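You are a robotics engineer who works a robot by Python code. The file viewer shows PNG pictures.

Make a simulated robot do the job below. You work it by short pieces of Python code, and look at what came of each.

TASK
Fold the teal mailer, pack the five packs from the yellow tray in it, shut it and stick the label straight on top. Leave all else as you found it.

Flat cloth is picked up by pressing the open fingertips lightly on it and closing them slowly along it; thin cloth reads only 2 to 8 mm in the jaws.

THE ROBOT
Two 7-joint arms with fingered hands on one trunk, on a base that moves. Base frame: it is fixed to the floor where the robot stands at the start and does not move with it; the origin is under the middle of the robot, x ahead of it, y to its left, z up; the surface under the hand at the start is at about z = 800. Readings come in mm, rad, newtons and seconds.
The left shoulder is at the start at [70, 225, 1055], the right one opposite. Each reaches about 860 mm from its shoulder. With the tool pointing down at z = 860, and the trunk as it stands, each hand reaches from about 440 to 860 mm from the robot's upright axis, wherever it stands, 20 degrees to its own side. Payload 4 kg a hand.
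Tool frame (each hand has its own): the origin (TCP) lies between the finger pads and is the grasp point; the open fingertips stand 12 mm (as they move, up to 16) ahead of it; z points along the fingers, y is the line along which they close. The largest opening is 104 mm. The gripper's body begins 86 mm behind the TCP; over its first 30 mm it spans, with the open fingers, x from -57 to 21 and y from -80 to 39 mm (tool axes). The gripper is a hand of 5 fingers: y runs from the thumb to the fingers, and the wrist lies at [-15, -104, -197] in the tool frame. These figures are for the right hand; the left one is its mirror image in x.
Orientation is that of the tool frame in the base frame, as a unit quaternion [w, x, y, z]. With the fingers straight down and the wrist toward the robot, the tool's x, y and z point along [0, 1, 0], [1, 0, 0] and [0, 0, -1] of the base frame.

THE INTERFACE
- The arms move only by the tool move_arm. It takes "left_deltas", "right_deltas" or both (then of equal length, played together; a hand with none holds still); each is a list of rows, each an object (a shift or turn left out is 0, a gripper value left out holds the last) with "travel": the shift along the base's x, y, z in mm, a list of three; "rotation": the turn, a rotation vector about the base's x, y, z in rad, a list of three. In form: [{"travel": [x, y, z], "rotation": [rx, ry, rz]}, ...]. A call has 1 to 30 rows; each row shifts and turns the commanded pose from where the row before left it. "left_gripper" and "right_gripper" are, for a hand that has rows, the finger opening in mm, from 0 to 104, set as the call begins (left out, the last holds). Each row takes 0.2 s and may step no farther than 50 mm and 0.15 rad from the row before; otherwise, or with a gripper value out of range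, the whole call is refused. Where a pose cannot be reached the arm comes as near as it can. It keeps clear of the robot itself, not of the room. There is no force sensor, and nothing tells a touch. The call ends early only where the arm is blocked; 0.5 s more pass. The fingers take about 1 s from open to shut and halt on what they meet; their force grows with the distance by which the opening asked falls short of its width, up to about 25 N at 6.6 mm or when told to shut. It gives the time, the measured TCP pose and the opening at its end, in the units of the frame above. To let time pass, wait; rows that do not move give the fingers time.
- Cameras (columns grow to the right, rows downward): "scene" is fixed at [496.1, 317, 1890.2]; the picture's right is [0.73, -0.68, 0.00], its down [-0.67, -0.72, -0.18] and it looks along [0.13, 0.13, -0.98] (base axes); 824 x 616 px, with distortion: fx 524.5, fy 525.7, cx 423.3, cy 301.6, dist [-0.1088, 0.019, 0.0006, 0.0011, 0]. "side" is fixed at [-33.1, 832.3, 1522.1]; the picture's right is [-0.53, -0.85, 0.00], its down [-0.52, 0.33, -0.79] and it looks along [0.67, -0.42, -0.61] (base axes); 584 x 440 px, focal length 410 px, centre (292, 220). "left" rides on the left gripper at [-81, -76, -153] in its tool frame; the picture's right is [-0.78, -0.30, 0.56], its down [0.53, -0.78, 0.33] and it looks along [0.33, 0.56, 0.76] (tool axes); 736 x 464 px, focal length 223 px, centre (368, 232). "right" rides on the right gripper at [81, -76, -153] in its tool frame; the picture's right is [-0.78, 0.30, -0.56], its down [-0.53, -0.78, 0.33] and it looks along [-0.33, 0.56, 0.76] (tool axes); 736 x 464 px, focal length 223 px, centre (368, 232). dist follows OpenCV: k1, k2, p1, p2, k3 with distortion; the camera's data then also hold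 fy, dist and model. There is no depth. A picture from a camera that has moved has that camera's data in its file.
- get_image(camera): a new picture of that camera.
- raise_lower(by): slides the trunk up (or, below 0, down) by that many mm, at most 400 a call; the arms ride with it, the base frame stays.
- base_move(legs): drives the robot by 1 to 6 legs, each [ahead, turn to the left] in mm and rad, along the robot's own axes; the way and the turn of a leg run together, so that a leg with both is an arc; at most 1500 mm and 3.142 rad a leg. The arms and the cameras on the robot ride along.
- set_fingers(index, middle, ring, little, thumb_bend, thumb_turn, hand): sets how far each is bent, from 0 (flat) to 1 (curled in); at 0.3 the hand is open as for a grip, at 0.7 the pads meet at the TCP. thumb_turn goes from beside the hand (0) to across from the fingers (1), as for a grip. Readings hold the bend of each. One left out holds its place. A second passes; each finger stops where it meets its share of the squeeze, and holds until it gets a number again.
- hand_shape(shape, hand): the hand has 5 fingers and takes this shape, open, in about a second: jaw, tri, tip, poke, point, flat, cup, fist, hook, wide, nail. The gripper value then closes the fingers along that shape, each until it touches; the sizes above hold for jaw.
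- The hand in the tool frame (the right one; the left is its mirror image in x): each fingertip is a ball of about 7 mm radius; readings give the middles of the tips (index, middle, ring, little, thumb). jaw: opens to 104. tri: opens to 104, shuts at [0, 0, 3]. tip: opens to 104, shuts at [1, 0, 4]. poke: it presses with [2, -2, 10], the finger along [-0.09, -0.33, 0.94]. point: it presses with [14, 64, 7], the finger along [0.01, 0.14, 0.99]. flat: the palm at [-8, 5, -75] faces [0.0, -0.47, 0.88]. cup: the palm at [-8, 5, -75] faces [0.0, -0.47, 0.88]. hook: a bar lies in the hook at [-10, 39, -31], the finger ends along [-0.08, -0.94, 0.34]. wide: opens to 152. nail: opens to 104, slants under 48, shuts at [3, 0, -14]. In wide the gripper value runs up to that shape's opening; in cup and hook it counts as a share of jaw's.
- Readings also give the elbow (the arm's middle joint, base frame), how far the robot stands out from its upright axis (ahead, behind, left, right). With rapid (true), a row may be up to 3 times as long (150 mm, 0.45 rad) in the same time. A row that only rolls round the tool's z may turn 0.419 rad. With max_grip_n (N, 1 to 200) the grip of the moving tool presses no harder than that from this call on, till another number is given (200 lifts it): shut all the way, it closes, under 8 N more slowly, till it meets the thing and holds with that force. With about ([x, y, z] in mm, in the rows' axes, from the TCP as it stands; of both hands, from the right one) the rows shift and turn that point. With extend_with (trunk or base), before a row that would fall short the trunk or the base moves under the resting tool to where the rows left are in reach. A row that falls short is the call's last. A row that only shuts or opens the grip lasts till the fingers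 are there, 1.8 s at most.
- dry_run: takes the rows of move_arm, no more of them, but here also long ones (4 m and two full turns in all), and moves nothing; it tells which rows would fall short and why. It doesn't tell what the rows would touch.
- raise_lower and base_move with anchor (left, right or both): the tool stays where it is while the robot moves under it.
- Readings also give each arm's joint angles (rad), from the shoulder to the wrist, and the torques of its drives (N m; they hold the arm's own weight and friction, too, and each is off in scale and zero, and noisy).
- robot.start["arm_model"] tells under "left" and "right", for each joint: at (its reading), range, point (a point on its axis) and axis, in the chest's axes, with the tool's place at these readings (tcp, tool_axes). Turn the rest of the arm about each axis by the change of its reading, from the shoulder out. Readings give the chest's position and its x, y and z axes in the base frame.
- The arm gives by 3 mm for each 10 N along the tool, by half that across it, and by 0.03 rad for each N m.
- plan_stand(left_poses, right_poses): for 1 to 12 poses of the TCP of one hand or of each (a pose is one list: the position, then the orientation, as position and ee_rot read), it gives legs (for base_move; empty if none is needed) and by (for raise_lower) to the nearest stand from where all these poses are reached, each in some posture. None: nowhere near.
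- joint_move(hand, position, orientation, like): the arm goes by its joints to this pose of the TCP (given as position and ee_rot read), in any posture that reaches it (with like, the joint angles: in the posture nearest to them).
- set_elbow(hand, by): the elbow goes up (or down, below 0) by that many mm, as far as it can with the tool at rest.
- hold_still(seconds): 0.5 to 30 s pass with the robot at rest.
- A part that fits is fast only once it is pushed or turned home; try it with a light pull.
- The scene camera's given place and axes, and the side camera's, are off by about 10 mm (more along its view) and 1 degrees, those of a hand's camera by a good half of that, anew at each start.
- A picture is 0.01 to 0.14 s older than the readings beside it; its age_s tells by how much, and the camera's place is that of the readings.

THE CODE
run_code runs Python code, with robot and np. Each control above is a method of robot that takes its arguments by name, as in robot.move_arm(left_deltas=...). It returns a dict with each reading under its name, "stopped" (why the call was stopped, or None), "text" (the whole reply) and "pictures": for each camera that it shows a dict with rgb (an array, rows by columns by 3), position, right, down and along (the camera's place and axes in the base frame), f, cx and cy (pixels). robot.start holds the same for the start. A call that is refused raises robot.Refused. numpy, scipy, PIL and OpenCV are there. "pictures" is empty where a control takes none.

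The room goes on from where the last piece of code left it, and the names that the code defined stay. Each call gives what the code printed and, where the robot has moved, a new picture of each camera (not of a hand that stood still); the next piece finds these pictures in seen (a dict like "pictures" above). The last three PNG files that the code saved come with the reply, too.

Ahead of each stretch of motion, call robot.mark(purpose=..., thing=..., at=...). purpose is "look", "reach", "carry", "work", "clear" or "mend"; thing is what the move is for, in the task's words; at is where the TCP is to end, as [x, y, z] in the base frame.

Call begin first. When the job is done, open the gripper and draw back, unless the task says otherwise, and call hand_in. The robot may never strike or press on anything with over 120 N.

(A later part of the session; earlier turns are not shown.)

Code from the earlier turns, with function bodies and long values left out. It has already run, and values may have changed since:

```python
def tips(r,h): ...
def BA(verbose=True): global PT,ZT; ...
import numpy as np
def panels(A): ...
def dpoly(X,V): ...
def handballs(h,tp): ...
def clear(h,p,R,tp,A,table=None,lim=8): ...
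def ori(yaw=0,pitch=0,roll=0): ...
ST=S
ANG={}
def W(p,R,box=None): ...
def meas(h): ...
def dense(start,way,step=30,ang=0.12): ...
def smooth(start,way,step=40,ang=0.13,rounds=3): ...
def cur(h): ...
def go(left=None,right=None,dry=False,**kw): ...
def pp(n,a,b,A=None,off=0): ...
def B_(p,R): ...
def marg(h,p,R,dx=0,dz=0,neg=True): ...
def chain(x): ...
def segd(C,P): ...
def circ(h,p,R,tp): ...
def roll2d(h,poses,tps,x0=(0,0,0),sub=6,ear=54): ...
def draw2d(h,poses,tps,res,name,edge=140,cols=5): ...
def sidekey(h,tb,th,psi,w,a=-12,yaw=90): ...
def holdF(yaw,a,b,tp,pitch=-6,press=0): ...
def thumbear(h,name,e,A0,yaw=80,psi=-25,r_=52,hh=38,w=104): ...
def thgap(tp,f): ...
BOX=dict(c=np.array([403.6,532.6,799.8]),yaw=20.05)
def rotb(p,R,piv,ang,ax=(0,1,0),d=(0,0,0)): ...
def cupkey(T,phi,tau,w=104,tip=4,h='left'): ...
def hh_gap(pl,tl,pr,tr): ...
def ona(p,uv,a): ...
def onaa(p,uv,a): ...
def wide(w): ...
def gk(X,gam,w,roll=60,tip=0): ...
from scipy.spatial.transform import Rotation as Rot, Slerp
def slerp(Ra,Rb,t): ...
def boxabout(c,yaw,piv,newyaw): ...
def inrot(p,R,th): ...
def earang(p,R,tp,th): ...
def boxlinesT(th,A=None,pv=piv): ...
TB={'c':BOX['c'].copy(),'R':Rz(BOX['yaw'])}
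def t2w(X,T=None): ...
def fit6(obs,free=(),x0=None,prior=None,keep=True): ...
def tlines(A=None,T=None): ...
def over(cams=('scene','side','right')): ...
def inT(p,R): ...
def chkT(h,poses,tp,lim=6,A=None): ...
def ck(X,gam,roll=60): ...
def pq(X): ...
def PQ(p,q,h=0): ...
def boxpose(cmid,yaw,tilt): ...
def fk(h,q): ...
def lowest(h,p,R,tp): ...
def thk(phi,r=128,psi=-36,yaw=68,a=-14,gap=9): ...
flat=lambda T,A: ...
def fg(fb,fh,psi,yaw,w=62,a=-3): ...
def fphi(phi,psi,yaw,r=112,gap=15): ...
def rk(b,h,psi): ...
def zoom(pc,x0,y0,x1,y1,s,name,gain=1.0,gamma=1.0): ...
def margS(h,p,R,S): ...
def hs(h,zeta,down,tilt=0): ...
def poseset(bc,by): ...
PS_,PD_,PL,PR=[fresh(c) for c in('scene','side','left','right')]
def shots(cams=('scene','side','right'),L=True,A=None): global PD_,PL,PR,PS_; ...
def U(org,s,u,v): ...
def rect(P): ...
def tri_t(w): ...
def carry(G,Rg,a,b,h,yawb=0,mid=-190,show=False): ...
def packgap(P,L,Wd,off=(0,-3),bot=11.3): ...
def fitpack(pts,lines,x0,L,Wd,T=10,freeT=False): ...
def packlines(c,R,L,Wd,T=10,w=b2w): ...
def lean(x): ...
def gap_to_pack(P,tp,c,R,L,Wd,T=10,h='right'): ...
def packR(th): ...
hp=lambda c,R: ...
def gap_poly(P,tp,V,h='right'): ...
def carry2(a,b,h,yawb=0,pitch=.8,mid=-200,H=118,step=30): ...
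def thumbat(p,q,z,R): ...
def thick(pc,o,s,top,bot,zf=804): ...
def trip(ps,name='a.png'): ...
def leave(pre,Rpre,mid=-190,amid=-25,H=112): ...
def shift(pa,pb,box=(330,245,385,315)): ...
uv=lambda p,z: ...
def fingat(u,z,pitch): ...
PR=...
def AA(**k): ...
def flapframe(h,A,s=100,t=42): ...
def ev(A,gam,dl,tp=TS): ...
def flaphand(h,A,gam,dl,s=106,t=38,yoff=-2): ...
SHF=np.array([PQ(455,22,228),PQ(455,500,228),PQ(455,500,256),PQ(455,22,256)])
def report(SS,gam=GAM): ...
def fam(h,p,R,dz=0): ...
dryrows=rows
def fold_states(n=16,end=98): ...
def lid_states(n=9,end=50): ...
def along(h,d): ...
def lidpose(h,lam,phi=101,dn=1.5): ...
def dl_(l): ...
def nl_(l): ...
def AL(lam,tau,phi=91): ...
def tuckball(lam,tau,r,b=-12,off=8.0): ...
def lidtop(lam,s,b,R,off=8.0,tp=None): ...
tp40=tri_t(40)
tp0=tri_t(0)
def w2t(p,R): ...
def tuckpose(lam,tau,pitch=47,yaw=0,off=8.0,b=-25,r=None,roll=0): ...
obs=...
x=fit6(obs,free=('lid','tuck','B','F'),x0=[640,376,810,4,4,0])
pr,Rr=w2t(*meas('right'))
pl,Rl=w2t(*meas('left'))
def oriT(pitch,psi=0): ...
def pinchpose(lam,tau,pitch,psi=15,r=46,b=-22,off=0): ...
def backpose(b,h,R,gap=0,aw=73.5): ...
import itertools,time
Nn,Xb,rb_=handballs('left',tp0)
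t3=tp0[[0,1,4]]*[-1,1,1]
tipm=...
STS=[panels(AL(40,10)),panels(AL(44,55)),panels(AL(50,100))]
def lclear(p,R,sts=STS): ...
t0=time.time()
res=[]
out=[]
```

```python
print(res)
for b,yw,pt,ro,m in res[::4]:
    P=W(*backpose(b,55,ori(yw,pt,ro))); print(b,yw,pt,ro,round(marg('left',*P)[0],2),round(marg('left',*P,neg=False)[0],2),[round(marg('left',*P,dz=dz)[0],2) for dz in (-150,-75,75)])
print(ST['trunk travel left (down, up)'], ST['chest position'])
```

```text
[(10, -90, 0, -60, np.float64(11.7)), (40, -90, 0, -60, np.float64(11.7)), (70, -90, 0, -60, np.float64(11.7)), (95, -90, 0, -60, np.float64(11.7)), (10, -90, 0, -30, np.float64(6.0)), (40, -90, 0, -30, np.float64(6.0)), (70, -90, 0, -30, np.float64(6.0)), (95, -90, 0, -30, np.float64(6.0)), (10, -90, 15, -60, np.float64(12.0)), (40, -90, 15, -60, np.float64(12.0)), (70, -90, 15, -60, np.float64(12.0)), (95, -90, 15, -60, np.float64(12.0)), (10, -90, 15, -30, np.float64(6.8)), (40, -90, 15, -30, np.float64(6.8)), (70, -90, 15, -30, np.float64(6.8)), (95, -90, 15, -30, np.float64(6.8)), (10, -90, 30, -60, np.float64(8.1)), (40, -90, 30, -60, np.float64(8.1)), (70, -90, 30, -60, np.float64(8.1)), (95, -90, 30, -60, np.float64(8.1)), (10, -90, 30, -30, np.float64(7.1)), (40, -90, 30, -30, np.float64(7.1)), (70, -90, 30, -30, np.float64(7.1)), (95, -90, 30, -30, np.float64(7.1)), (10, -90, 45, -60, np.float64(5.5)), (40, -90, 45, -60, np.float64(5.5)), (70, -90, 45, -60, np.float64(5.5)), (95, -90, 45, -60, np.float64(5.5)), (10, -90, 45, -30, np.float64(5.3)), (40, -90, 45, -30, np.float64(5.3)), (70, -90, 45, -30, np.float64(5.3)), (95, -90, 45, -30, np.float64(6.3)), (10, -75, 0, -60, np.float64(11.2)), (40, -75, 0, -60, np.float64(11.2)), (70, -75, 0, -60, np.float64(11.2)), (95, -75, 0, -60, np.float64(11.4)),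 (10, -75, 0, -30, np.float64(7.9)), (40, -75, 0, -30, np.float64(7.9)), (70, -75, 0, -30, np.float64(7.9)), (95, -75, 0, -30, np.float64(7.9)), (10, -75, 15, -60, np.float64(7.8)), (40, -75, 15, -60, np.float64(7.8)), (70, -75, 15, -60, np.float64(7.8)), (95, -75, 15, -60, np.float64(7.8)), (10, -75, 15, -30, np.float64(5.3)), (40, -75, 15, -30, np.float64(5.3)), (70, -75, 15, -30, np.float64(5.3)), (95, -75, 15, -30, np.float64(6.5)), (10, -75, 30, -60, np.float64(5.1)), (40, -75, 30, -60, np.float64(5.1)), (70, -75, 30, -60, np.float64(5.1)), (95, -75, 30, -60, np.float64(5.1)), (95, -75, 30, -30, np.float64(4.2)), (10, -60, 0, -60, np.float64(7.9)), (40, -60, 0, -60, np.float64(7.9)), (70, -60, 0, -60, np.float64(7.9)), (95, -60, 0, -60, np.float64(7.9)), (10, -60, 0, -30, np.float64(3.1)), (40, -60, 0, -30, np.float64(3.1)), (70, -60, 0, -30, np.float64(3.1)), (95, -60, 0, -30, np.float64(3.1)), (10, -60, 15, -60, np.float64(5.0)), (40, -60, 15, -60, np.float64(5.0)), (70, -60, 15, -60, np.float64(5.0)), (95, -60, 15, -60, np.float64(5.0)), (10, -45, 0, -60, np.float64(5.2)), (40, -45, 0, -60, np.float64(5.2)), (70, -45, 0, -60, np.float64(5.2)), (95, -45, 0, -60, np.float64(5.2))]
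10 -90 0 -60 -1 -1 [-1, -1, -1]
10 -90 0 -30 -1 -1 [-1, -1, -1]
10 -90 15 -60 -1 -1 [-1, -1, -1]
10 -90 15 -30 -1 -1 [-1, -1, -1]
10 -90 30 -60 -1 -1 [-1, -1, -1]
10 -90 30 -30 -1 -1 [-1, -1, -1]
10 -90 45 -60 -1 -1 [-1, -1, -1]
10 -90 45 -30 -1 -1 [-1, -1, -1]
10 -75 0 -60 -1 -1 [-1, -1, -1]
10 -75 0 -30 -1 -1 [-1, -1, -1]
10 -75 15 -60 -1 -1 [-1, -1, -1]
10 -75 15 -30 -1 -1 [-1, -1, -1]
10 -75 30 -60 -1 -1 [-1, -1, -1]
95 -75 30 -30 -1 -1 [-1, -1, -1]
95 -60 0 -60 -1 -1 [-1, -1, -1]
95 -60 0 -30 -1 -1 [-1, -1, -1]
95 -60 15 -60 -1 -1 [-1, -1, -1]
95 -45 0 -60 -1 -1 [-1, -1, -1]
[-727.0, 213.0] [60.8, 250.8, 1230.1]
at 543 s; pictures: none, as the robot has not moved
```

```python
def lidscan(yawbox,lam,ss=(15,40,80),bs=(0,60)):
    y0=BOX['yaw']; BOX['yaw']=yawbox; sts=[panels(AL(lam,10)),panels(AL(lam,55))]; out=[]
    for yw,pt,ro in itertools.product(range(-90,-14,15),range(0,61,15),(-30,-15,0,15)):
        R=ori(yw,pt,ro)
        q=lidtop(lam,40,0,R); m,mt=lclear(*q,sts)
        if m<3: continue
        for s in ss:
            for b in bs:
                q=lidtop(lam,s,b,R); f=fam('left',*W(*q))
                if float(f.split('/')[0])>0.15:
                    m,mt=lclear(*q,sts)
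                    if m>3: out.append((s,b,yw,pt,ro,round(float(m),1),f))
    BOX['yaw']=y0; return sorted(out)
t0=time.time()
for lam in (45,55):
    o=lidscan(4.5,lam); print(lam,len(o),time.time()-t0); print(o[:70])
```

```text
45 115 7.270101308822632
[(15, 0, -60, 0, 0, 8.1, '0.36/ -37'), (15, 0, -45, 0, 0, 6.7, '0.48/ -85'), (15, 0, -45, 15, -15, 5.4, '0.53/ -98'), (15, 0, -30, 0, -15, 7.4, '0.49/ -73'), (15, 0, -30, 0, 0, 6.4, '0.51/ -89'), (15, 0, -30, 15, -30, 4.4, '0.60/-122'), (15, 0, -30, 15, -15, 4.1, '0.66/-102'), (15, 0, -15, 0, -30, 6.3, '0.57/ -81'), (15, 0, -15, 0, -15, 6.6, '0.56/ -90'), (15, 0, -15, 0, 0, 6.2, '0.50/ -93'), (15, 0, -15, 0, 15, 5.1, '0.40/ -86'), (15, 60, -60, 0, 0, 8.1, '0.38/ -62'), (15, 60, -45, 0, 0, 6.7, '0.59/ -62'), (15, 60, -45, 15, -15, 5.4, '0.51/-103'), (15, 60, -30, 0, -15, 7.4, '0.51/ -39'), (15, 60, -30, 0, 0, 6.4, '0.63/ -79'), (15, 60, -30, 15, -30, 4.4, '0.57/-127'), (15, 60, -30, 15, -15, 4.1, '0.77/-109'), (15, 60, -15, 0, -30, 6.3, '0.56/ -73'), (15, 60, -15, 0, -15, 6.6, '0.67/ -81'), (15, 60, -15, 0, 0, 6.2, '0.63/ -83'), (15, 60, -15, 0, 15, 5.1, '0.55/ -94'), (40, 0, -75, 0, 15, 6.0, '0.60/ -73'), (40, 0, -60, 0, 0, 8.1, '0.54/ -71'), (40, 0, -60, 0, 15, 6.4, '0.63/ -77'), (40, 0, -60, 15, -15, 6.8, '0.37/ -98'), (40, 0, -60, 15, 0, 4.9, '0.65/ -85'), (40, 0, -45, 0, -15, 8.3, '0.43/ -40'), (40, 0, -45, 0, 0, 6.7, '0.55/ -77'), (40, 0, -45, 15, -30, 6.1, '0.43/-108'), (40, 0, -45, 15, -15, 5.4, '0.66/ -89'), (40, 0, -45, 15, 0, 3.9, '0.70/ -89'), (40, 0, -30, 0, -30, 7.7, '0.44/ -72'), (40, 0, -30, 0, -15, 7.4, '0.58/ -78'), (40, 0, -30, 0, 0, 6.4, '0.57/ -80'), (40, 0, -30, 0, 15, 4.6, '0.52/ -92'), (40, 0, -30, 15, -30, 4.4, '0.72/ -97'), (40, 0, -30, 15, -15, 4.1, '0.73/ -92'), (40, 0, -30, 15, 0, 3.2, '0.71/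 -95'), (40, 0, -15, 0, -30, 6.3, '0.66/ -86'), (40, 0, -15, 0, -15, 6.6, '0.62/ -81'), (40, 0, -15, 0, 0, 6.2, '0.55/ -85'), (40, 0, -15, 0, 15, 5.1, '0.46/ -76'), (40, 60, -60, 0, 0, 8.1, '0.59/ -33'), (40, 60, -60, 0, 15, 6.4, '0.75/ -66'), (40, 60, -60, 15, -15, 6.8, '0.33/-129'), (40, 60, -60, 15, 0, 4.9, '0.71/ -93'), (40, 60, -45, 0, -15, 8.3, '0.44/ -44'), (40, 60, -45, 0, 0, 6.7, '0.67/ -67'), (40, 60, -45, 15, -30, 6.1, '0.38/-100'), (40, 60, -45, 15, -15, 5.4, '0.69/ -96'), (40, 60, -45, 15, 0, 3.9, '0.82/ -98'), (40, 60, -30, 0, -30, 7.7, '0.42/ -66'), (40, 60, -30, 0, -15, 7.4, '0.69/ -69'), (40, 60, -30, 0, 0, 6.4, '0.70/ -70'), (40, 60, -30, 0, 15, 4.6, '0.67/ -80'), (40, 60, -30, 15, -30, 4.4, '0.74/-122'), (40, 60, -30, 15, -15, 4.1, '0.84/-101'), (40, 60, -30, 15, 0, 3.2, '0.83/ -82'), (40, 60, -15, 0, -30, 6.3, '0.73/ -59'), (40, 60, -15, 0, -15, 6.6, '0.74/ -71'), (40, 60, -15, 0, 0, 6.2, '0.69/ -74'), (40, 60, -15, 0, 15, 5.1, '0.61/ -85'), (80, 0, -75, 0, 0, 10.3, '0.56/ -55'), (80, 0, -75, 0, 15, 7.1, '0.69/ -58'), (80, 0, -60, 0, -15, 9.2, '0.46/ -35'), (80, 0, -60, 0, 0, 8.1, '0.65/ -56'), (80, 0, -60, 0, 15, 6.6, '0.71/ -61'), (80, 0, -60, 15, -30, 7.8, '0.32/ -81'), (80, 0, -60, 15, -15, 6.8, '0.67/ -89')]
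55 183 15.048230648040771
[(15, 0, -60, 0, 0, 10.0, '0.39/ -35'), (15, 0, -60, 0, 15, 9.3, '0.57/ -86'), (15, 0, -60, 15, 0, 6.9, '0.56/-109'), (15, 0, -45, 0, -15, 9.9, '0.18/ -56'), (15, 0, -45, 0, 0, 8.7, '0.49/ -86'), (15, 0, -45, 0, 15, 6.7, '0.58/ -91'), (15, 0, -45, 15, -15, 7.2, '0.55/ -99'), (15, 0, -45, 15, 0, 6.1, '0.65/ -99'), (15, 0, -45, 30, -30, 4.1, '0.48/-160'), (15, 0, -45, 30, -15, 3.9, '0.68/-165'), (15, 0, -30, 0, -30, 9.0, '0.19/ -72'), (15, 0, -30, 0, -15, 9.2, '0.51/ -87'), (15, 0, -30, 0, 0, 8.4, '0.51/ -90'), (15, 0, -30, 0, 15, 6.9, '0.48/-100'), (15, 0, -30, 15, -30, 6.1, '0.62/-123'), (15, 0, -30, 15, -15, 6.2, '0.67/-102'), (15, 0, -30, 15, 0, 5.5, '0.66/-105'), (15, 0, -15, 0, -30, 7.9, '0.58/ -81'), (15, 0, -15, 0, -15, 8.5, '0.57/ -91'), (15, 0, -15, 0, 0, 8.3, '0.50/ -94'), (15, 0, -15, 0, 15, 7.2, '0.41/ -86'), (15, 0, -15, 15, -30, 4.8, '0.72/-112'), (15, 0, -15, 15, -15, 5.3, '0.69/-108'), (15, 0, -15, 15, 0, 5.1, '0.63/-112'), (15, 0, -15, 15, 15, 4.1, '0.55/-122'), (15, 60, -60, 0, 0, 10.0, '0.41/ -50'), (15, 60, -60, 0, 15, 9.3, '0.69/ -76'), (15, 60, -45, 0, -15, 9.9, '0.19/ -57'), (15, 60, -45, 0, 0, 8.7, '0.61/ -77'), (15, 60, -45, 0, 15, 6.7, '0.70/ -80'), (15, 60, -45, 15, -15, 7.2, '0.53/-104'), (15, 60, -45, 15, 0, 6.1, '0.76/ -88'), (15, 60, -45, 30, -30, 4.1, '0.43/-161'), (15, 60, -45, 30, -15, 3.9, '0.67/-169'), (15, 60, -30, 0, -15, 9.2, '0.53/ -38'), (15, 60, -30, 0, 0, 8.4, '0.64/ -80'), (15, 60, -30, 0, 15, 6.9, '0.62/ -90'), (15, 60, -30, 15, -30, 6.1, '0.59/-128'), (15, 60, -30, 15, -15, 6.2, '0.78/-110'), (15, 60, -30, 15, 0, 5.5, '0.78/ -93'), (15, 60, -15, 0, -30, 7.9, '0.58/ -73'), (15, 60, -15, 0, -15, 8.5, '0.68/ -81'), (15, 60, -15, 0, 0, 8.3, '0.64/ -84'), (15, 60, -15, 0, 15, 7.2, '0.56/ -95'), (15, 60, -15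, 15, -30, 4.8, '0.83/-119'), (15, 60, -15, 15, -15, 5.3, '0.81/-117'), (15, 60, -15, 15, 0, 5.1, '0.76/ -99'), (15, 60, -15, 15, 15, 4.1, '0.69/-110'), (40, 0, -75, 0, 15, 9.0, '0.61/ -76'), (40, 0, -60, 0, 0, 10.0, '0.55/ -74'), (40, 0, -60, 0, 15, 9.3, '0.64/ -79'), (40, 0, -60, 15, -15, 8.3, '0.42/-101'), (40, 0, -60, 15, 0, 6.9, '0.66/ -87'), (40, 0, -60, 15, 15, 4.4, '0.76/ -89'), (40, 0, -45, 0, -15, 9.9, '0.47/ -40'), (40, 0, -45, 0, 0, 8.7, '0.57/ -79'), (40, 0, -45, 0, 15, 6.7, '0.63/ -84'), (40, 0, -45, 15, -30, 7.5, '0.46/-111'), (40, 0, -45, 15, -15, 7.2, '0.68/ -91'), (40, 0, -45, 15, 0, 6.1, '0.72/ -91'), (40, 0, -45, 15, 15, 4.3, '0.72/ -99'), (40, 0, -45, 30, -30, 4.1, '0.69/-177'), (40, 0, -45, 30, -15, 3.9, '0.77/-147'), (40, 0, -30, 0, -30, 9.0, '0.48/ -74'), (40, 0, -30, 0, -15, 9.2, '0.60/ -81'), (40, 0, -30, 0, 0, 8.4, '0.58/ -83'), (40, 0, -30, 0, 15, 6.9, '0.54/ -94'), (40, 0, -30, 15, -30, 6.1, '0.73/ -99'), (40, 0, -30, 15, -15, 6.2, '0.74/ -95'), (40, 0, -30, 15, 0, 5.5, '0.72/ -97')]
at 543 s; pictures: none, as the robot has not moved
```

```python
q=pinchpose(50,2,50,20,r=47,b=-36); print(q[0].round(1),B_(*cur('right'))[0].round(1),np.degrees(Rot.from_matrix(W(*q)[1]@cur('right')[1].T).as_rotvec()).round(1))
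way=dense(cur('right'),[W(*q)],step=14,ang=0.06)
print([round(hh_gap(cur('left'),tp0,w,tp40)) for w in way],fam('right',*way[-1]))
robot.mark(purpose='mend',thing='tuck flap of the mailer lid',at=[float(v) for v in way[-1][0]])
go(right=way)
shots(('scene','side','right'),L=True,A=AL(49,2))
```

```text
[-74.8 -37.2 194.5] [-107.2  -39.6  151.6] [ 13.5   1.4 -13. ]
[23, 22, 22, 23, 26, 30] 0.30/-116
right off target [-1.2  1.4 -1.5] turn [-0.004 -0.004 -0.003] w 39.3
at 544 s; pictures: scene, right, side, a.png, b.png, c.png
```

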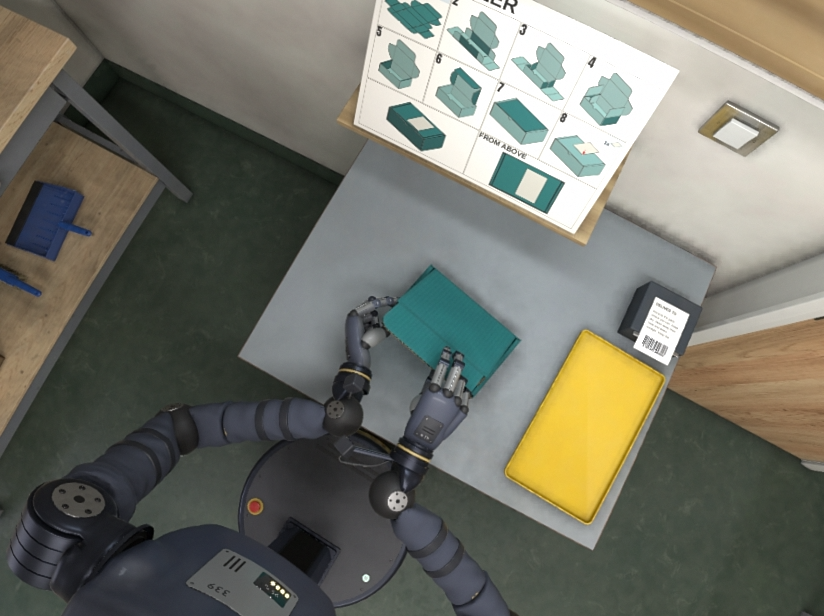

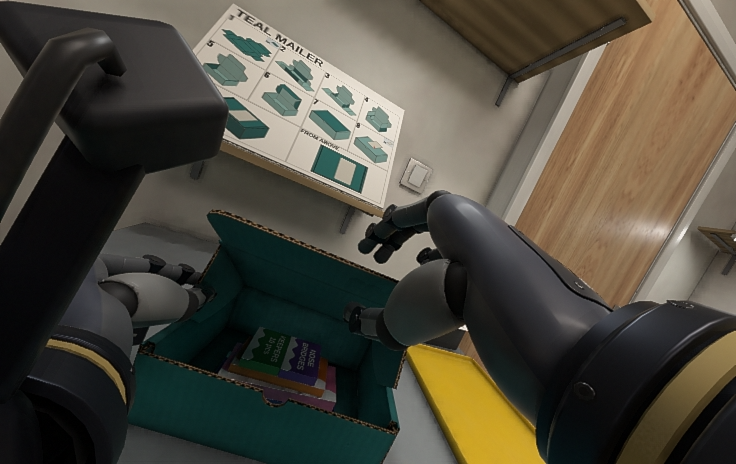

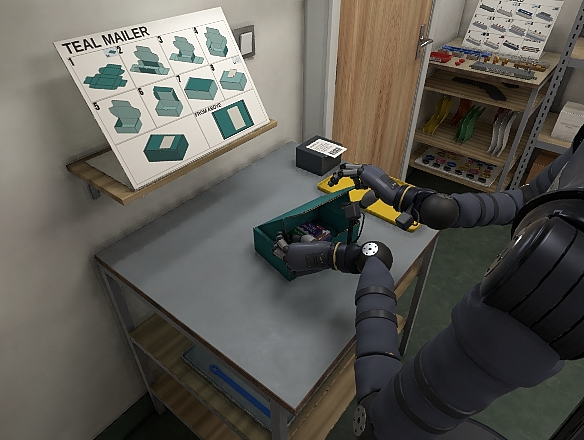

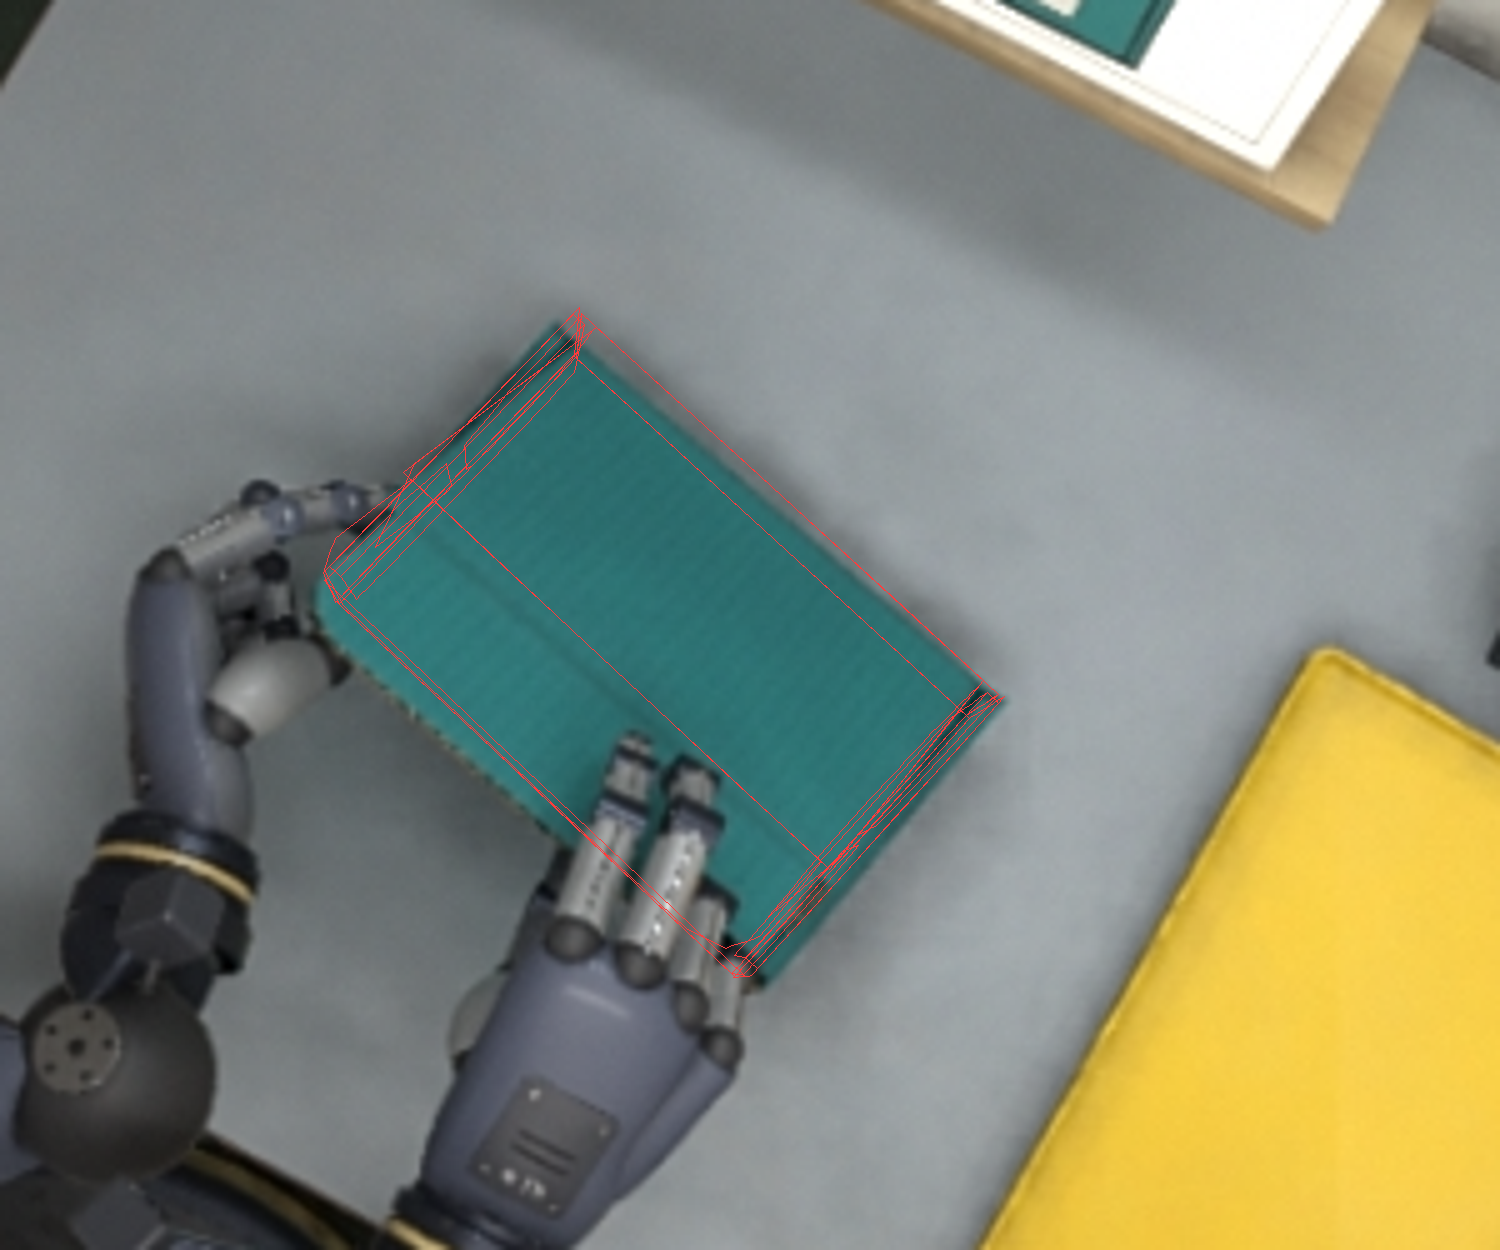

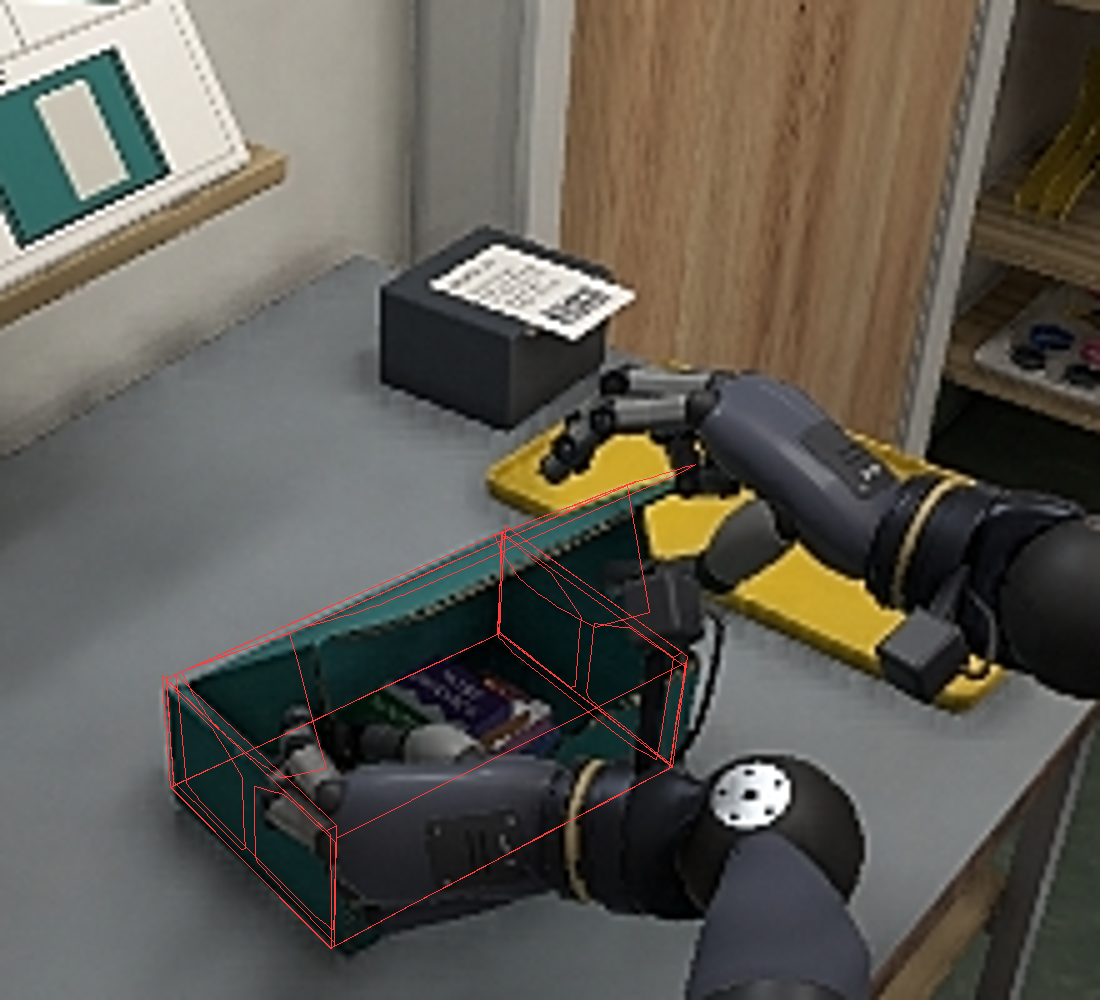

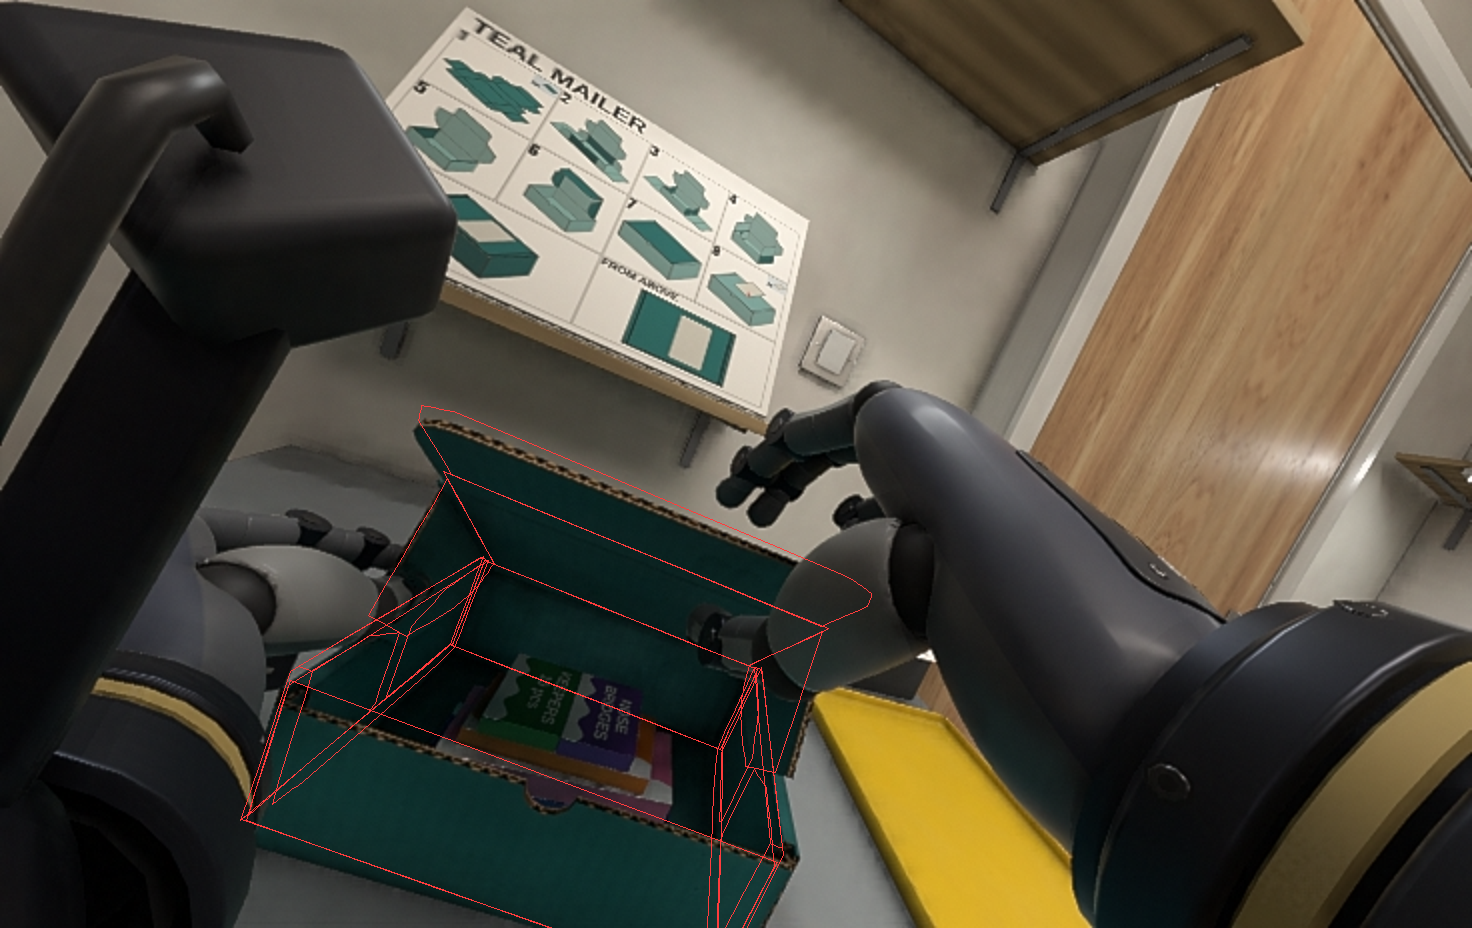

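```python
zoom(PS_,370,250,540,410,8,'a.png',1.2,0.85); zoom(PR,120,190,420,464,5,'b.png',1.9,0.65); zoom(PD_,240,160,380,295,9,'c.png',1.3,0.75)
BOX.update(c=np.array([638.5,375.6,ZT]),yaw=7.4)
for yw,pt,ro in [(-55,5,0),(-50,10,0),(-45,5,0),(-40,10,-10),(-35,5,0),(-30,8,-10)]:
    R=ori(yw,pt,ro); o=[]
    for lam,tau in [(42,5),(44,14),(48,5),(68,100)]:
        q=lidtop(lam,13,-10,R); o.append((fam('left',*W(*q)),[c for c in clear('left',*q,tp0,AL(lam,tau),None,25) if c[1] in('cam','wrist','palm','f2','f3')][:1]))
    q=lidtop(44,13,-10,R)
    print(yw,pt,ro,o,gap_poly([W(*q)],tp0,SHF,'left'),round(hh_gap(W(*q),tp0,W(*pinchpose(44,14,75,12,b=-15)),tp0)), clear('left',*q,tp0,AL(44,14),None,5))
```

```text
-55 5 0 [('0.50/ -90', [(6.2, 'cam', 'tuck')]), ('0.51/ -90', [(20.9, 'cam', 'tuck')]), ('0.51/ -90', []), ('0.52/ -92', [])] (97.0, 'palm') 11 [(-0.0, 'th', 'lid'), (1.1, 'f0', 'lid')]
-50 10 0 [('0.58/ -95', [(-5.9, 'cam', 'tuck')]), ('0.58/ -95', [(9.4, 'cam', 'tuck')]), ('0.58/ -95', [(13.4, 'cam', 'tuck')]), ('0.59/ -97', [])] (100.8, 'f3') 1 [(-0.0, 'th', 'lid'), (3.1, 'f0', 'lid')]
-45 5 0 [('0.54/ -92', [(4.9, 'cam', 'tuck')]), ('0.54/ -92', [(20.0, 'cam', 'tuck')]), ('0.54/ -93', [(24.2, 'cam', 'tuck')]), ('0.55/ -94', [])] (99.8, 'f3') 4 [(-0.0, 'th', 'lid'), (3.3, 'f0', 'lid')]
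-40 10 -10 [('0.59/ -96', [(13.0, 'cam', 'tuck')]), ('0.59/ -97', []), ('0.59/ -97', []), ('0.60/ -98', [])] (99.8, 'palm') 17 [(-0.0, 'th', 'lid')]
-35 5 0 [('0.55/ -95', [(6.1, 'cam', 'tuck')]), ('0.55/ -95', [(20.9, 'cam', 'tuck')]), ('0.55/ -96', []), ('0.56/ -97', [])] (102.9, 'f3') 0 [(-0.0, 'th', 'lid')]
-30 8 -10 [('0.59/ -97', [(17.4, 'cam', 'tuck')]), ('0.60/ -98', []), ('0.60/ -98', []), ('0.61/ -99', [])] (102.1, 'palm') 14 [(-0.0, 'th', 'lid')]
at 544 s; pictures: a.png, b.png, c.png
```

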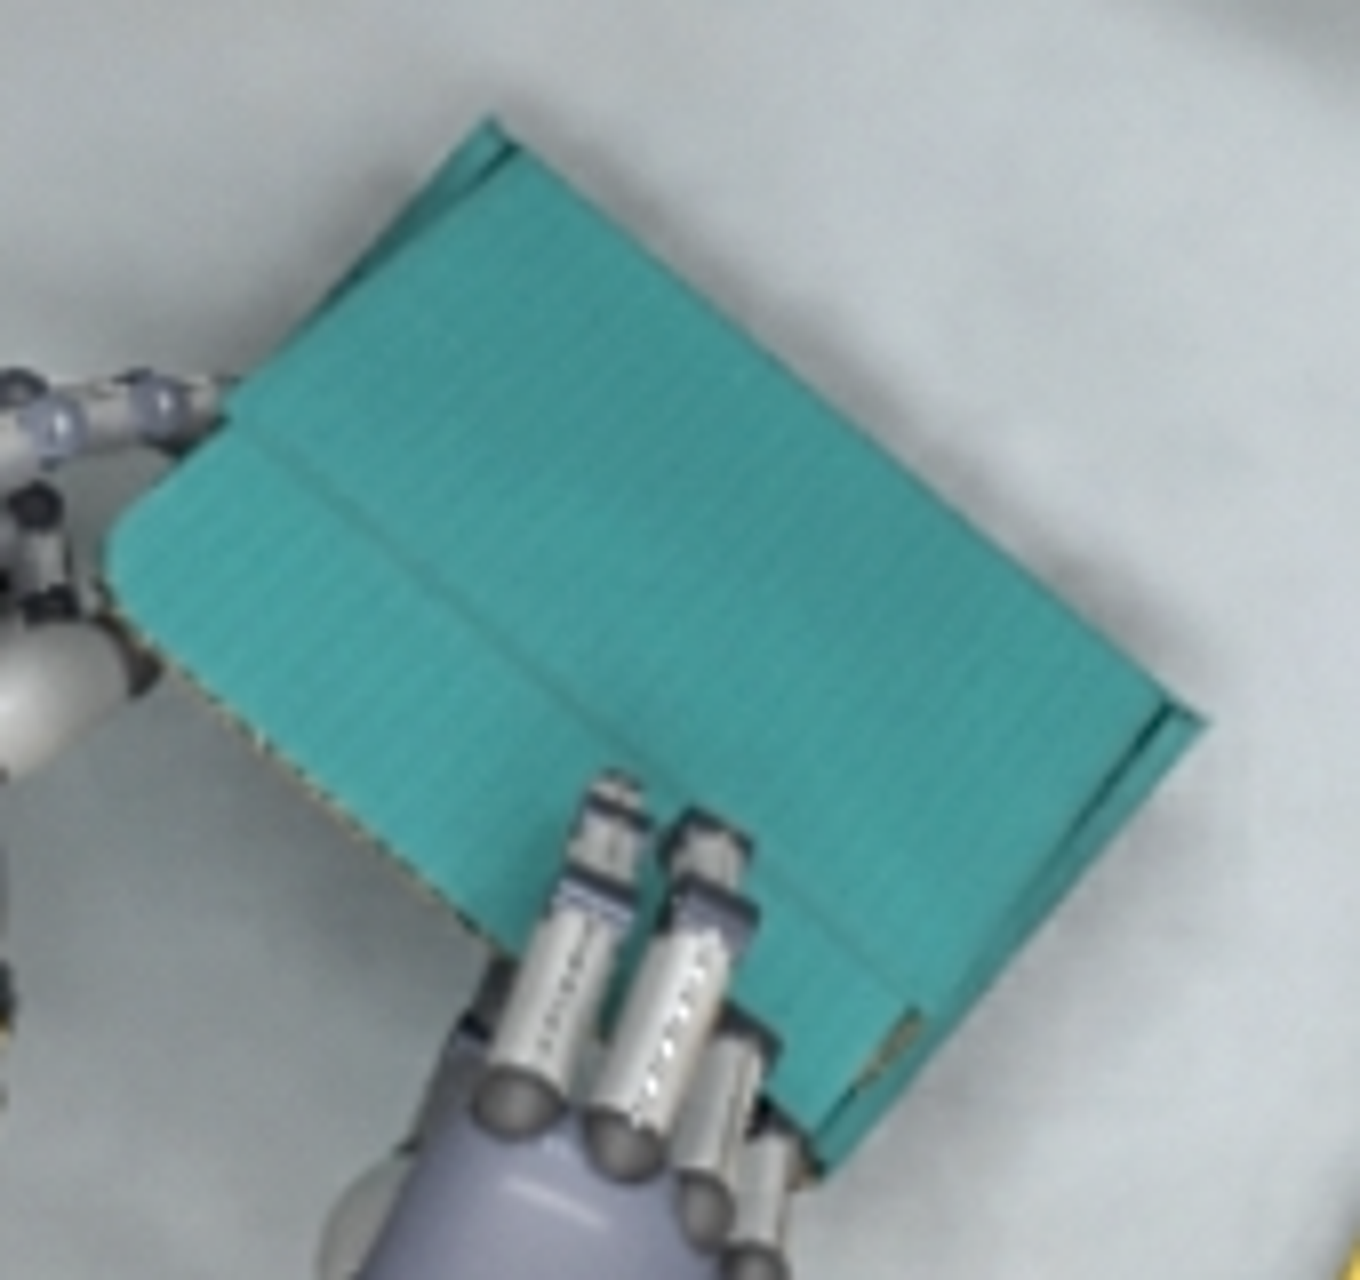

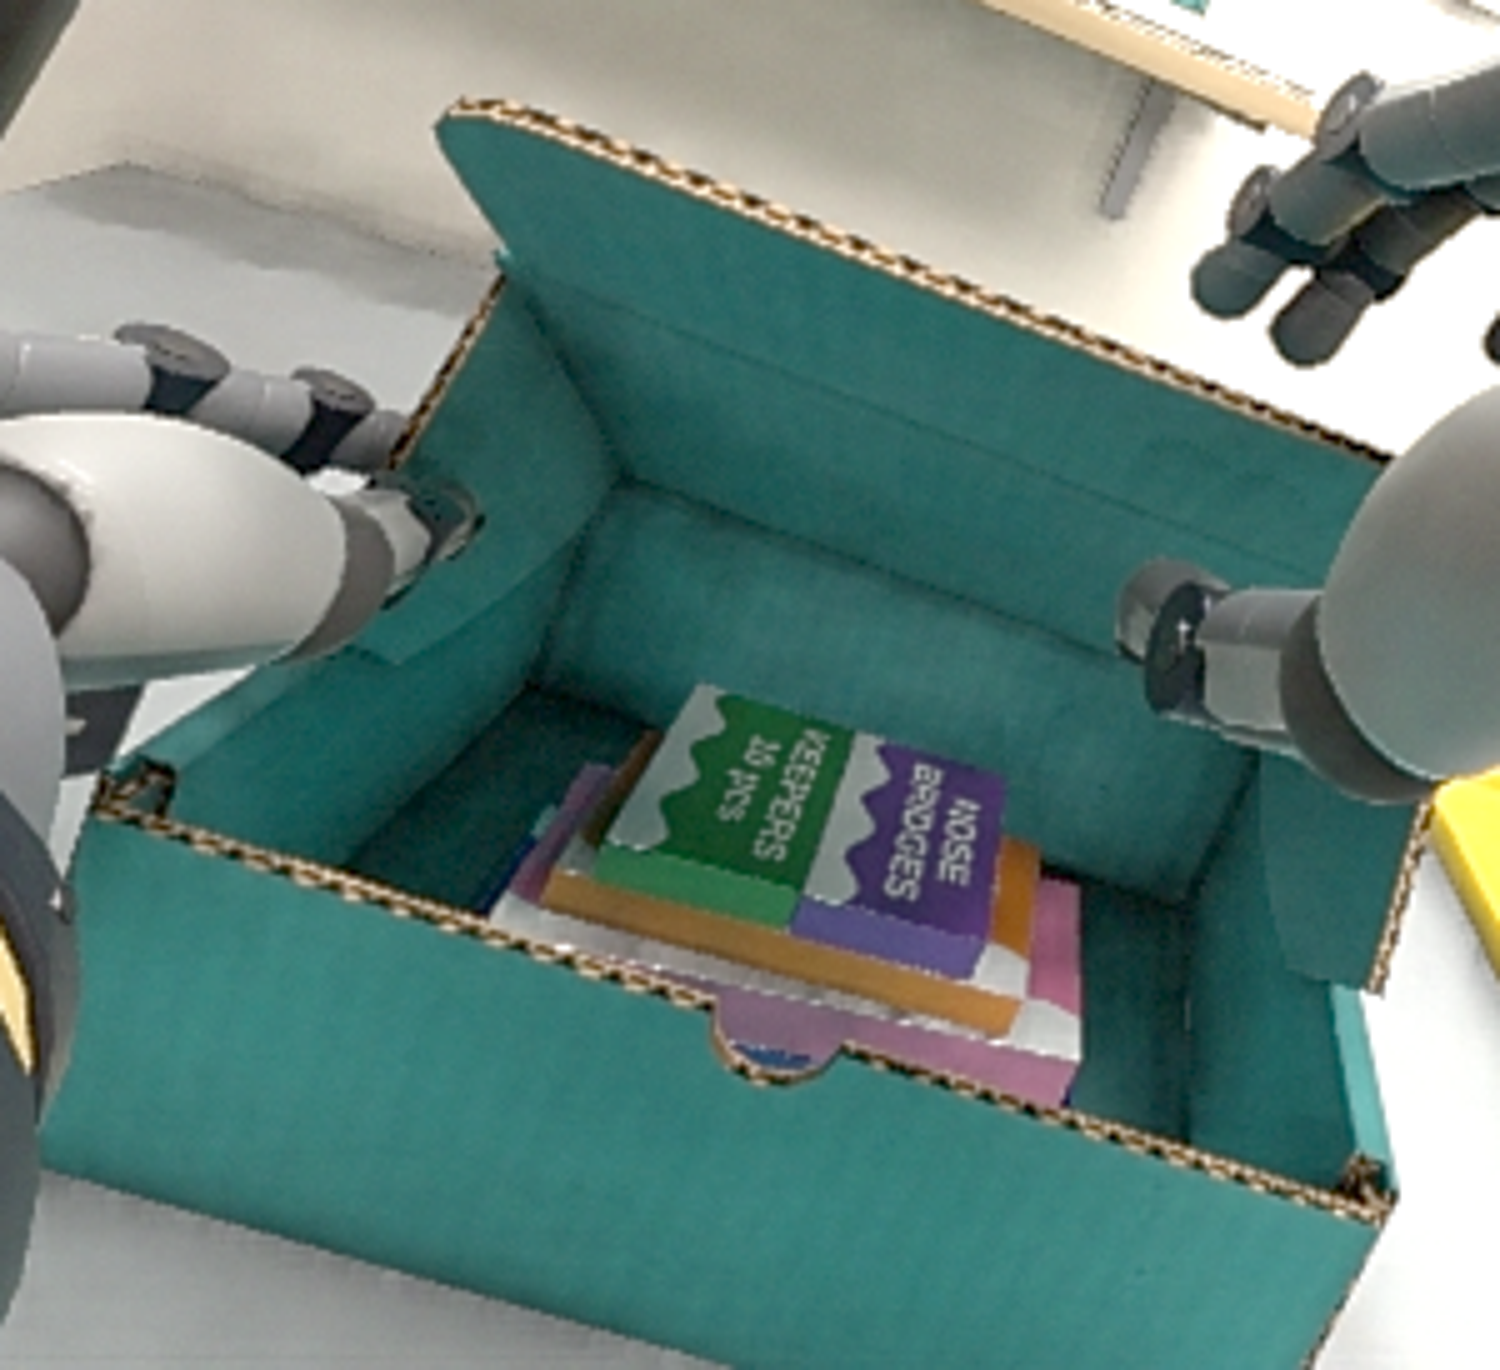

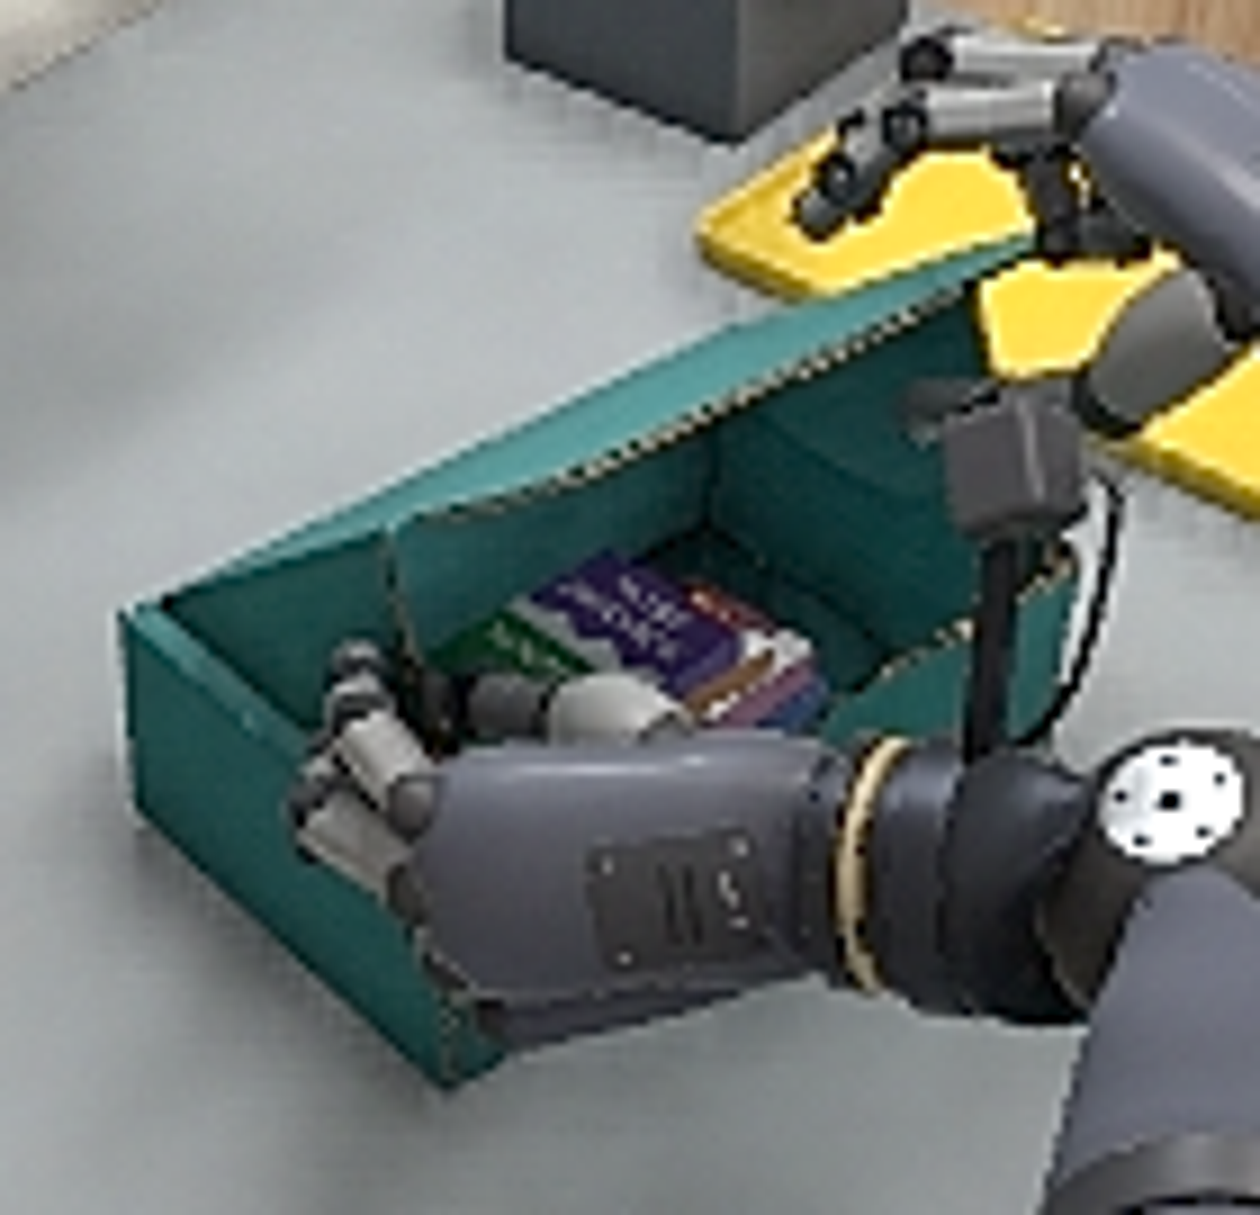

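```python
obs=[(PS_,(370,250),8,[('B',144.5,110,490,115),('B',144.5,-110,1212,720),('lid',284.5,102,220,410),('lid',284.5,-102,930,1018),('F',-144.5,-110,815,1188)]),
(PR,(120,190),5,[('F',-144.5,110,100,800),('F',-144.5,-110,1388,1218),('lid',284.5,102,497,257),('tuck',351,78,505,105)]),
(PD_,(240,160),9,[('B',144.5,110,119,614),('B',72,110,136,810),('F',-72,110,448,1092),('F',-144.5,-110,1076,562),('lid',284.5,102,386,522)])]
x=fit6(obs,free=('lid','tuck','B','F'),x0=[638,376,800,7,0,0]); print(x.round(1))
BOX.update(c=np.array([x[0],x[1],ZT]),yaw=x[3])
out=[]
RP=[W(*pinchpose(l,t,p,12,b=-25)) for l,t,p in [(48,5,60),(44,14,75),(44,30,80)]]
for yw,pt,ro in itertools.product((-60,-50,-40,-30,-20),(0,8,16,24),(-10,-20,-30)):
    R=ori(yw,pt,ro); q=lidtop(44,14,10,R)
    g=min(hh_gap(W(*q),tp0,w,tp0) for w in RP); c=min([c[0] for c in clear('left',*q,tp0,AL(43,10),None,40) if c[1] in('cam','wrist','palm','f2','f3')]+[40])
    if min(g,c)>18:
        f=fam('left',*W(*q))
        if float(f.split('/')[0])>0.35: out.append((round(min(g,c)),round(g),c,yw,pt,ro,f,gap_poly([W(*q)],tp0,SHF,'left')[0]))
for o in sorted(out)[::-1][:14]: print(o)
```

```text
pose [ 6.392e+02  3.730e+02  8.022e+02  6.600e+00 -6.000e-01 -3.000e-01] {'lid': 48.7, 'tuck': 2.2, 'B': 91.5, 'F': 85.9} res [3.  1.5 1.  0.4 1.2 0.5 1.6 2.4 1.6 2.4 2.3 1.7 0.7 1.1]
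[ 6.392e+02  3.730e+02  8.022e+02  6.600e+00 -6.000e-01 -3.000e-01
  4.870e+01  2.200e+00  9.150e+01  8.590e+01]
(40, 46, 40, -40, 0, -10, '0.48/ -59', 88.4)
(40, 40, 40, -30, 0, -10, '0.54/ -87', 93.0)
(39, 65, 38.7, -30, 0, -20, '0.48/ -50', 90.6)
(37, 63, 37.2, -40, 8, -20, '0.47/ -81', 91.6)
(35, 36, 34.9, -20, 0, -10, '0.57/ -89', 96.4)
(34, 59, 34.5, -20, 0, -20, '0.59/ -90', 93.9)
(31, 79, 31.2, -20, 0, -30, '0.53/ -67', 93.9)
(28, 50, 28.5, -50, 8, -10, '0.48/ -64', 89.4)
(27, 74, 27.1, -50, 16, -20, '0.39/-100', 90.5)
(26, 75, 25.7, -30, 8, -30, '0.52/-100', 94.7)
(26, 50, 26.4, -30, 8, -20, '0.63/ -95', 96.7)
(26, 35, 25.9, -40, 8, -10, '0.60/ -92', 95.0)
(24, 25, 24.5, -30, 8, -10, '0.63/ -94', 98.7)
(22, 81, 22.1, -40, 16, -30, '0.45/-119', 95.8)
at 544 s; pictures: none, as the robot has not moved
```

```python
RLt=ori(-35,2,-14)
pL0,RL0=B_(*cur('left'))
so=lidtop(46,16,10,RLt,off=20)
v1=(pL0+[-30,3,2],RL0)
v2=(np.array([-62,160,128.]),slerp(RL0,RLt,0.15))
v3=(np.array([40,150,150.]),slerp(RL0,RLt,0.6))
v4=(np.array([88,50,135.]),RLt)
SL=[W(pL0,RL0)]*2+smooth(W(pL0,RL0),[W(*w) for w in (v1,v2,v3,v4,so)],step=36,ang=0.135)
print(len(SL)); tp34=tri_t(34); A=AL(47,2)
for i,(p,R) in enumerate(SL):
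    pb,Rb=B_(p,R); print(i,pb.round(0),clear('left',pb,Rb,tp34,A,None,14)[:3],round(hh_gap((p,R),tp34,cur('right'),tp40)),gap_poly([(p,R)],tp34,SHF,'left')[0])
print(robot.dry_run(left_deltas=dryrows('left',SL))['text'][:500])
```

```text
20
0 [-41. 105. 112.] [(7.4, 'f3', 'oL'), (8.7, 'f3', 'sL'), (9.6, 'f3', 'F')] 30 225.3
1 [-41. 105. 112.] [(7.4, 'f3', 'oL'), (8.7, 'f3', 'sL'), (9.6, 'f3', 'F')] 30 225.3
2 [-67. 117. 116.] [] 41 242.3
3 [-66. 138. 122.] [] 65 231.9
4 [-57. 149. 127.] [] 86 218.5
5 [-46. 154. 130.] [] 104 203.9
6 [-34. 156. 134.] [] 118 186.0
7 [-21. 156. 137.] [] 131 168.4
8 [ -7. 155. 140.] [] 144 150.9
9 [  6. 152. 142.] [] 156 133.5
10 [ 18. 148. 144.] [] 159 118.2
11 [ 30. 141. 145.] [] 154 105.3
12 [ 40. 133. 146.] [] 149 95.0
13 [ 50. 123. 145.] [] 141 86.6
14 [ 59. 110. 144.] [] 133 78.8
15 [ 66.  96. 142.] [] 122 72.1
16 [ 73.  79. 139.] [] 110 65.2
17 [ 80.  61. 134.] [] 97 60.3
18 [ 85.  34. 122.] [] 77 62.5
19 [ 81.   6. 102.] [(2.6, 'th', 'lid')] 48 80.9
every row is in reach
left fingertips at the last pose, as now bent (base frame): [[720.0, 378.0, 901.0], [728.0, 393.0, 898.0], [732.0, 427.0, 961.0], [737.0, 440.0, 963.0], [712.0, 392.0, 900.0]]
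at 544 s; pictures: scene, side
```

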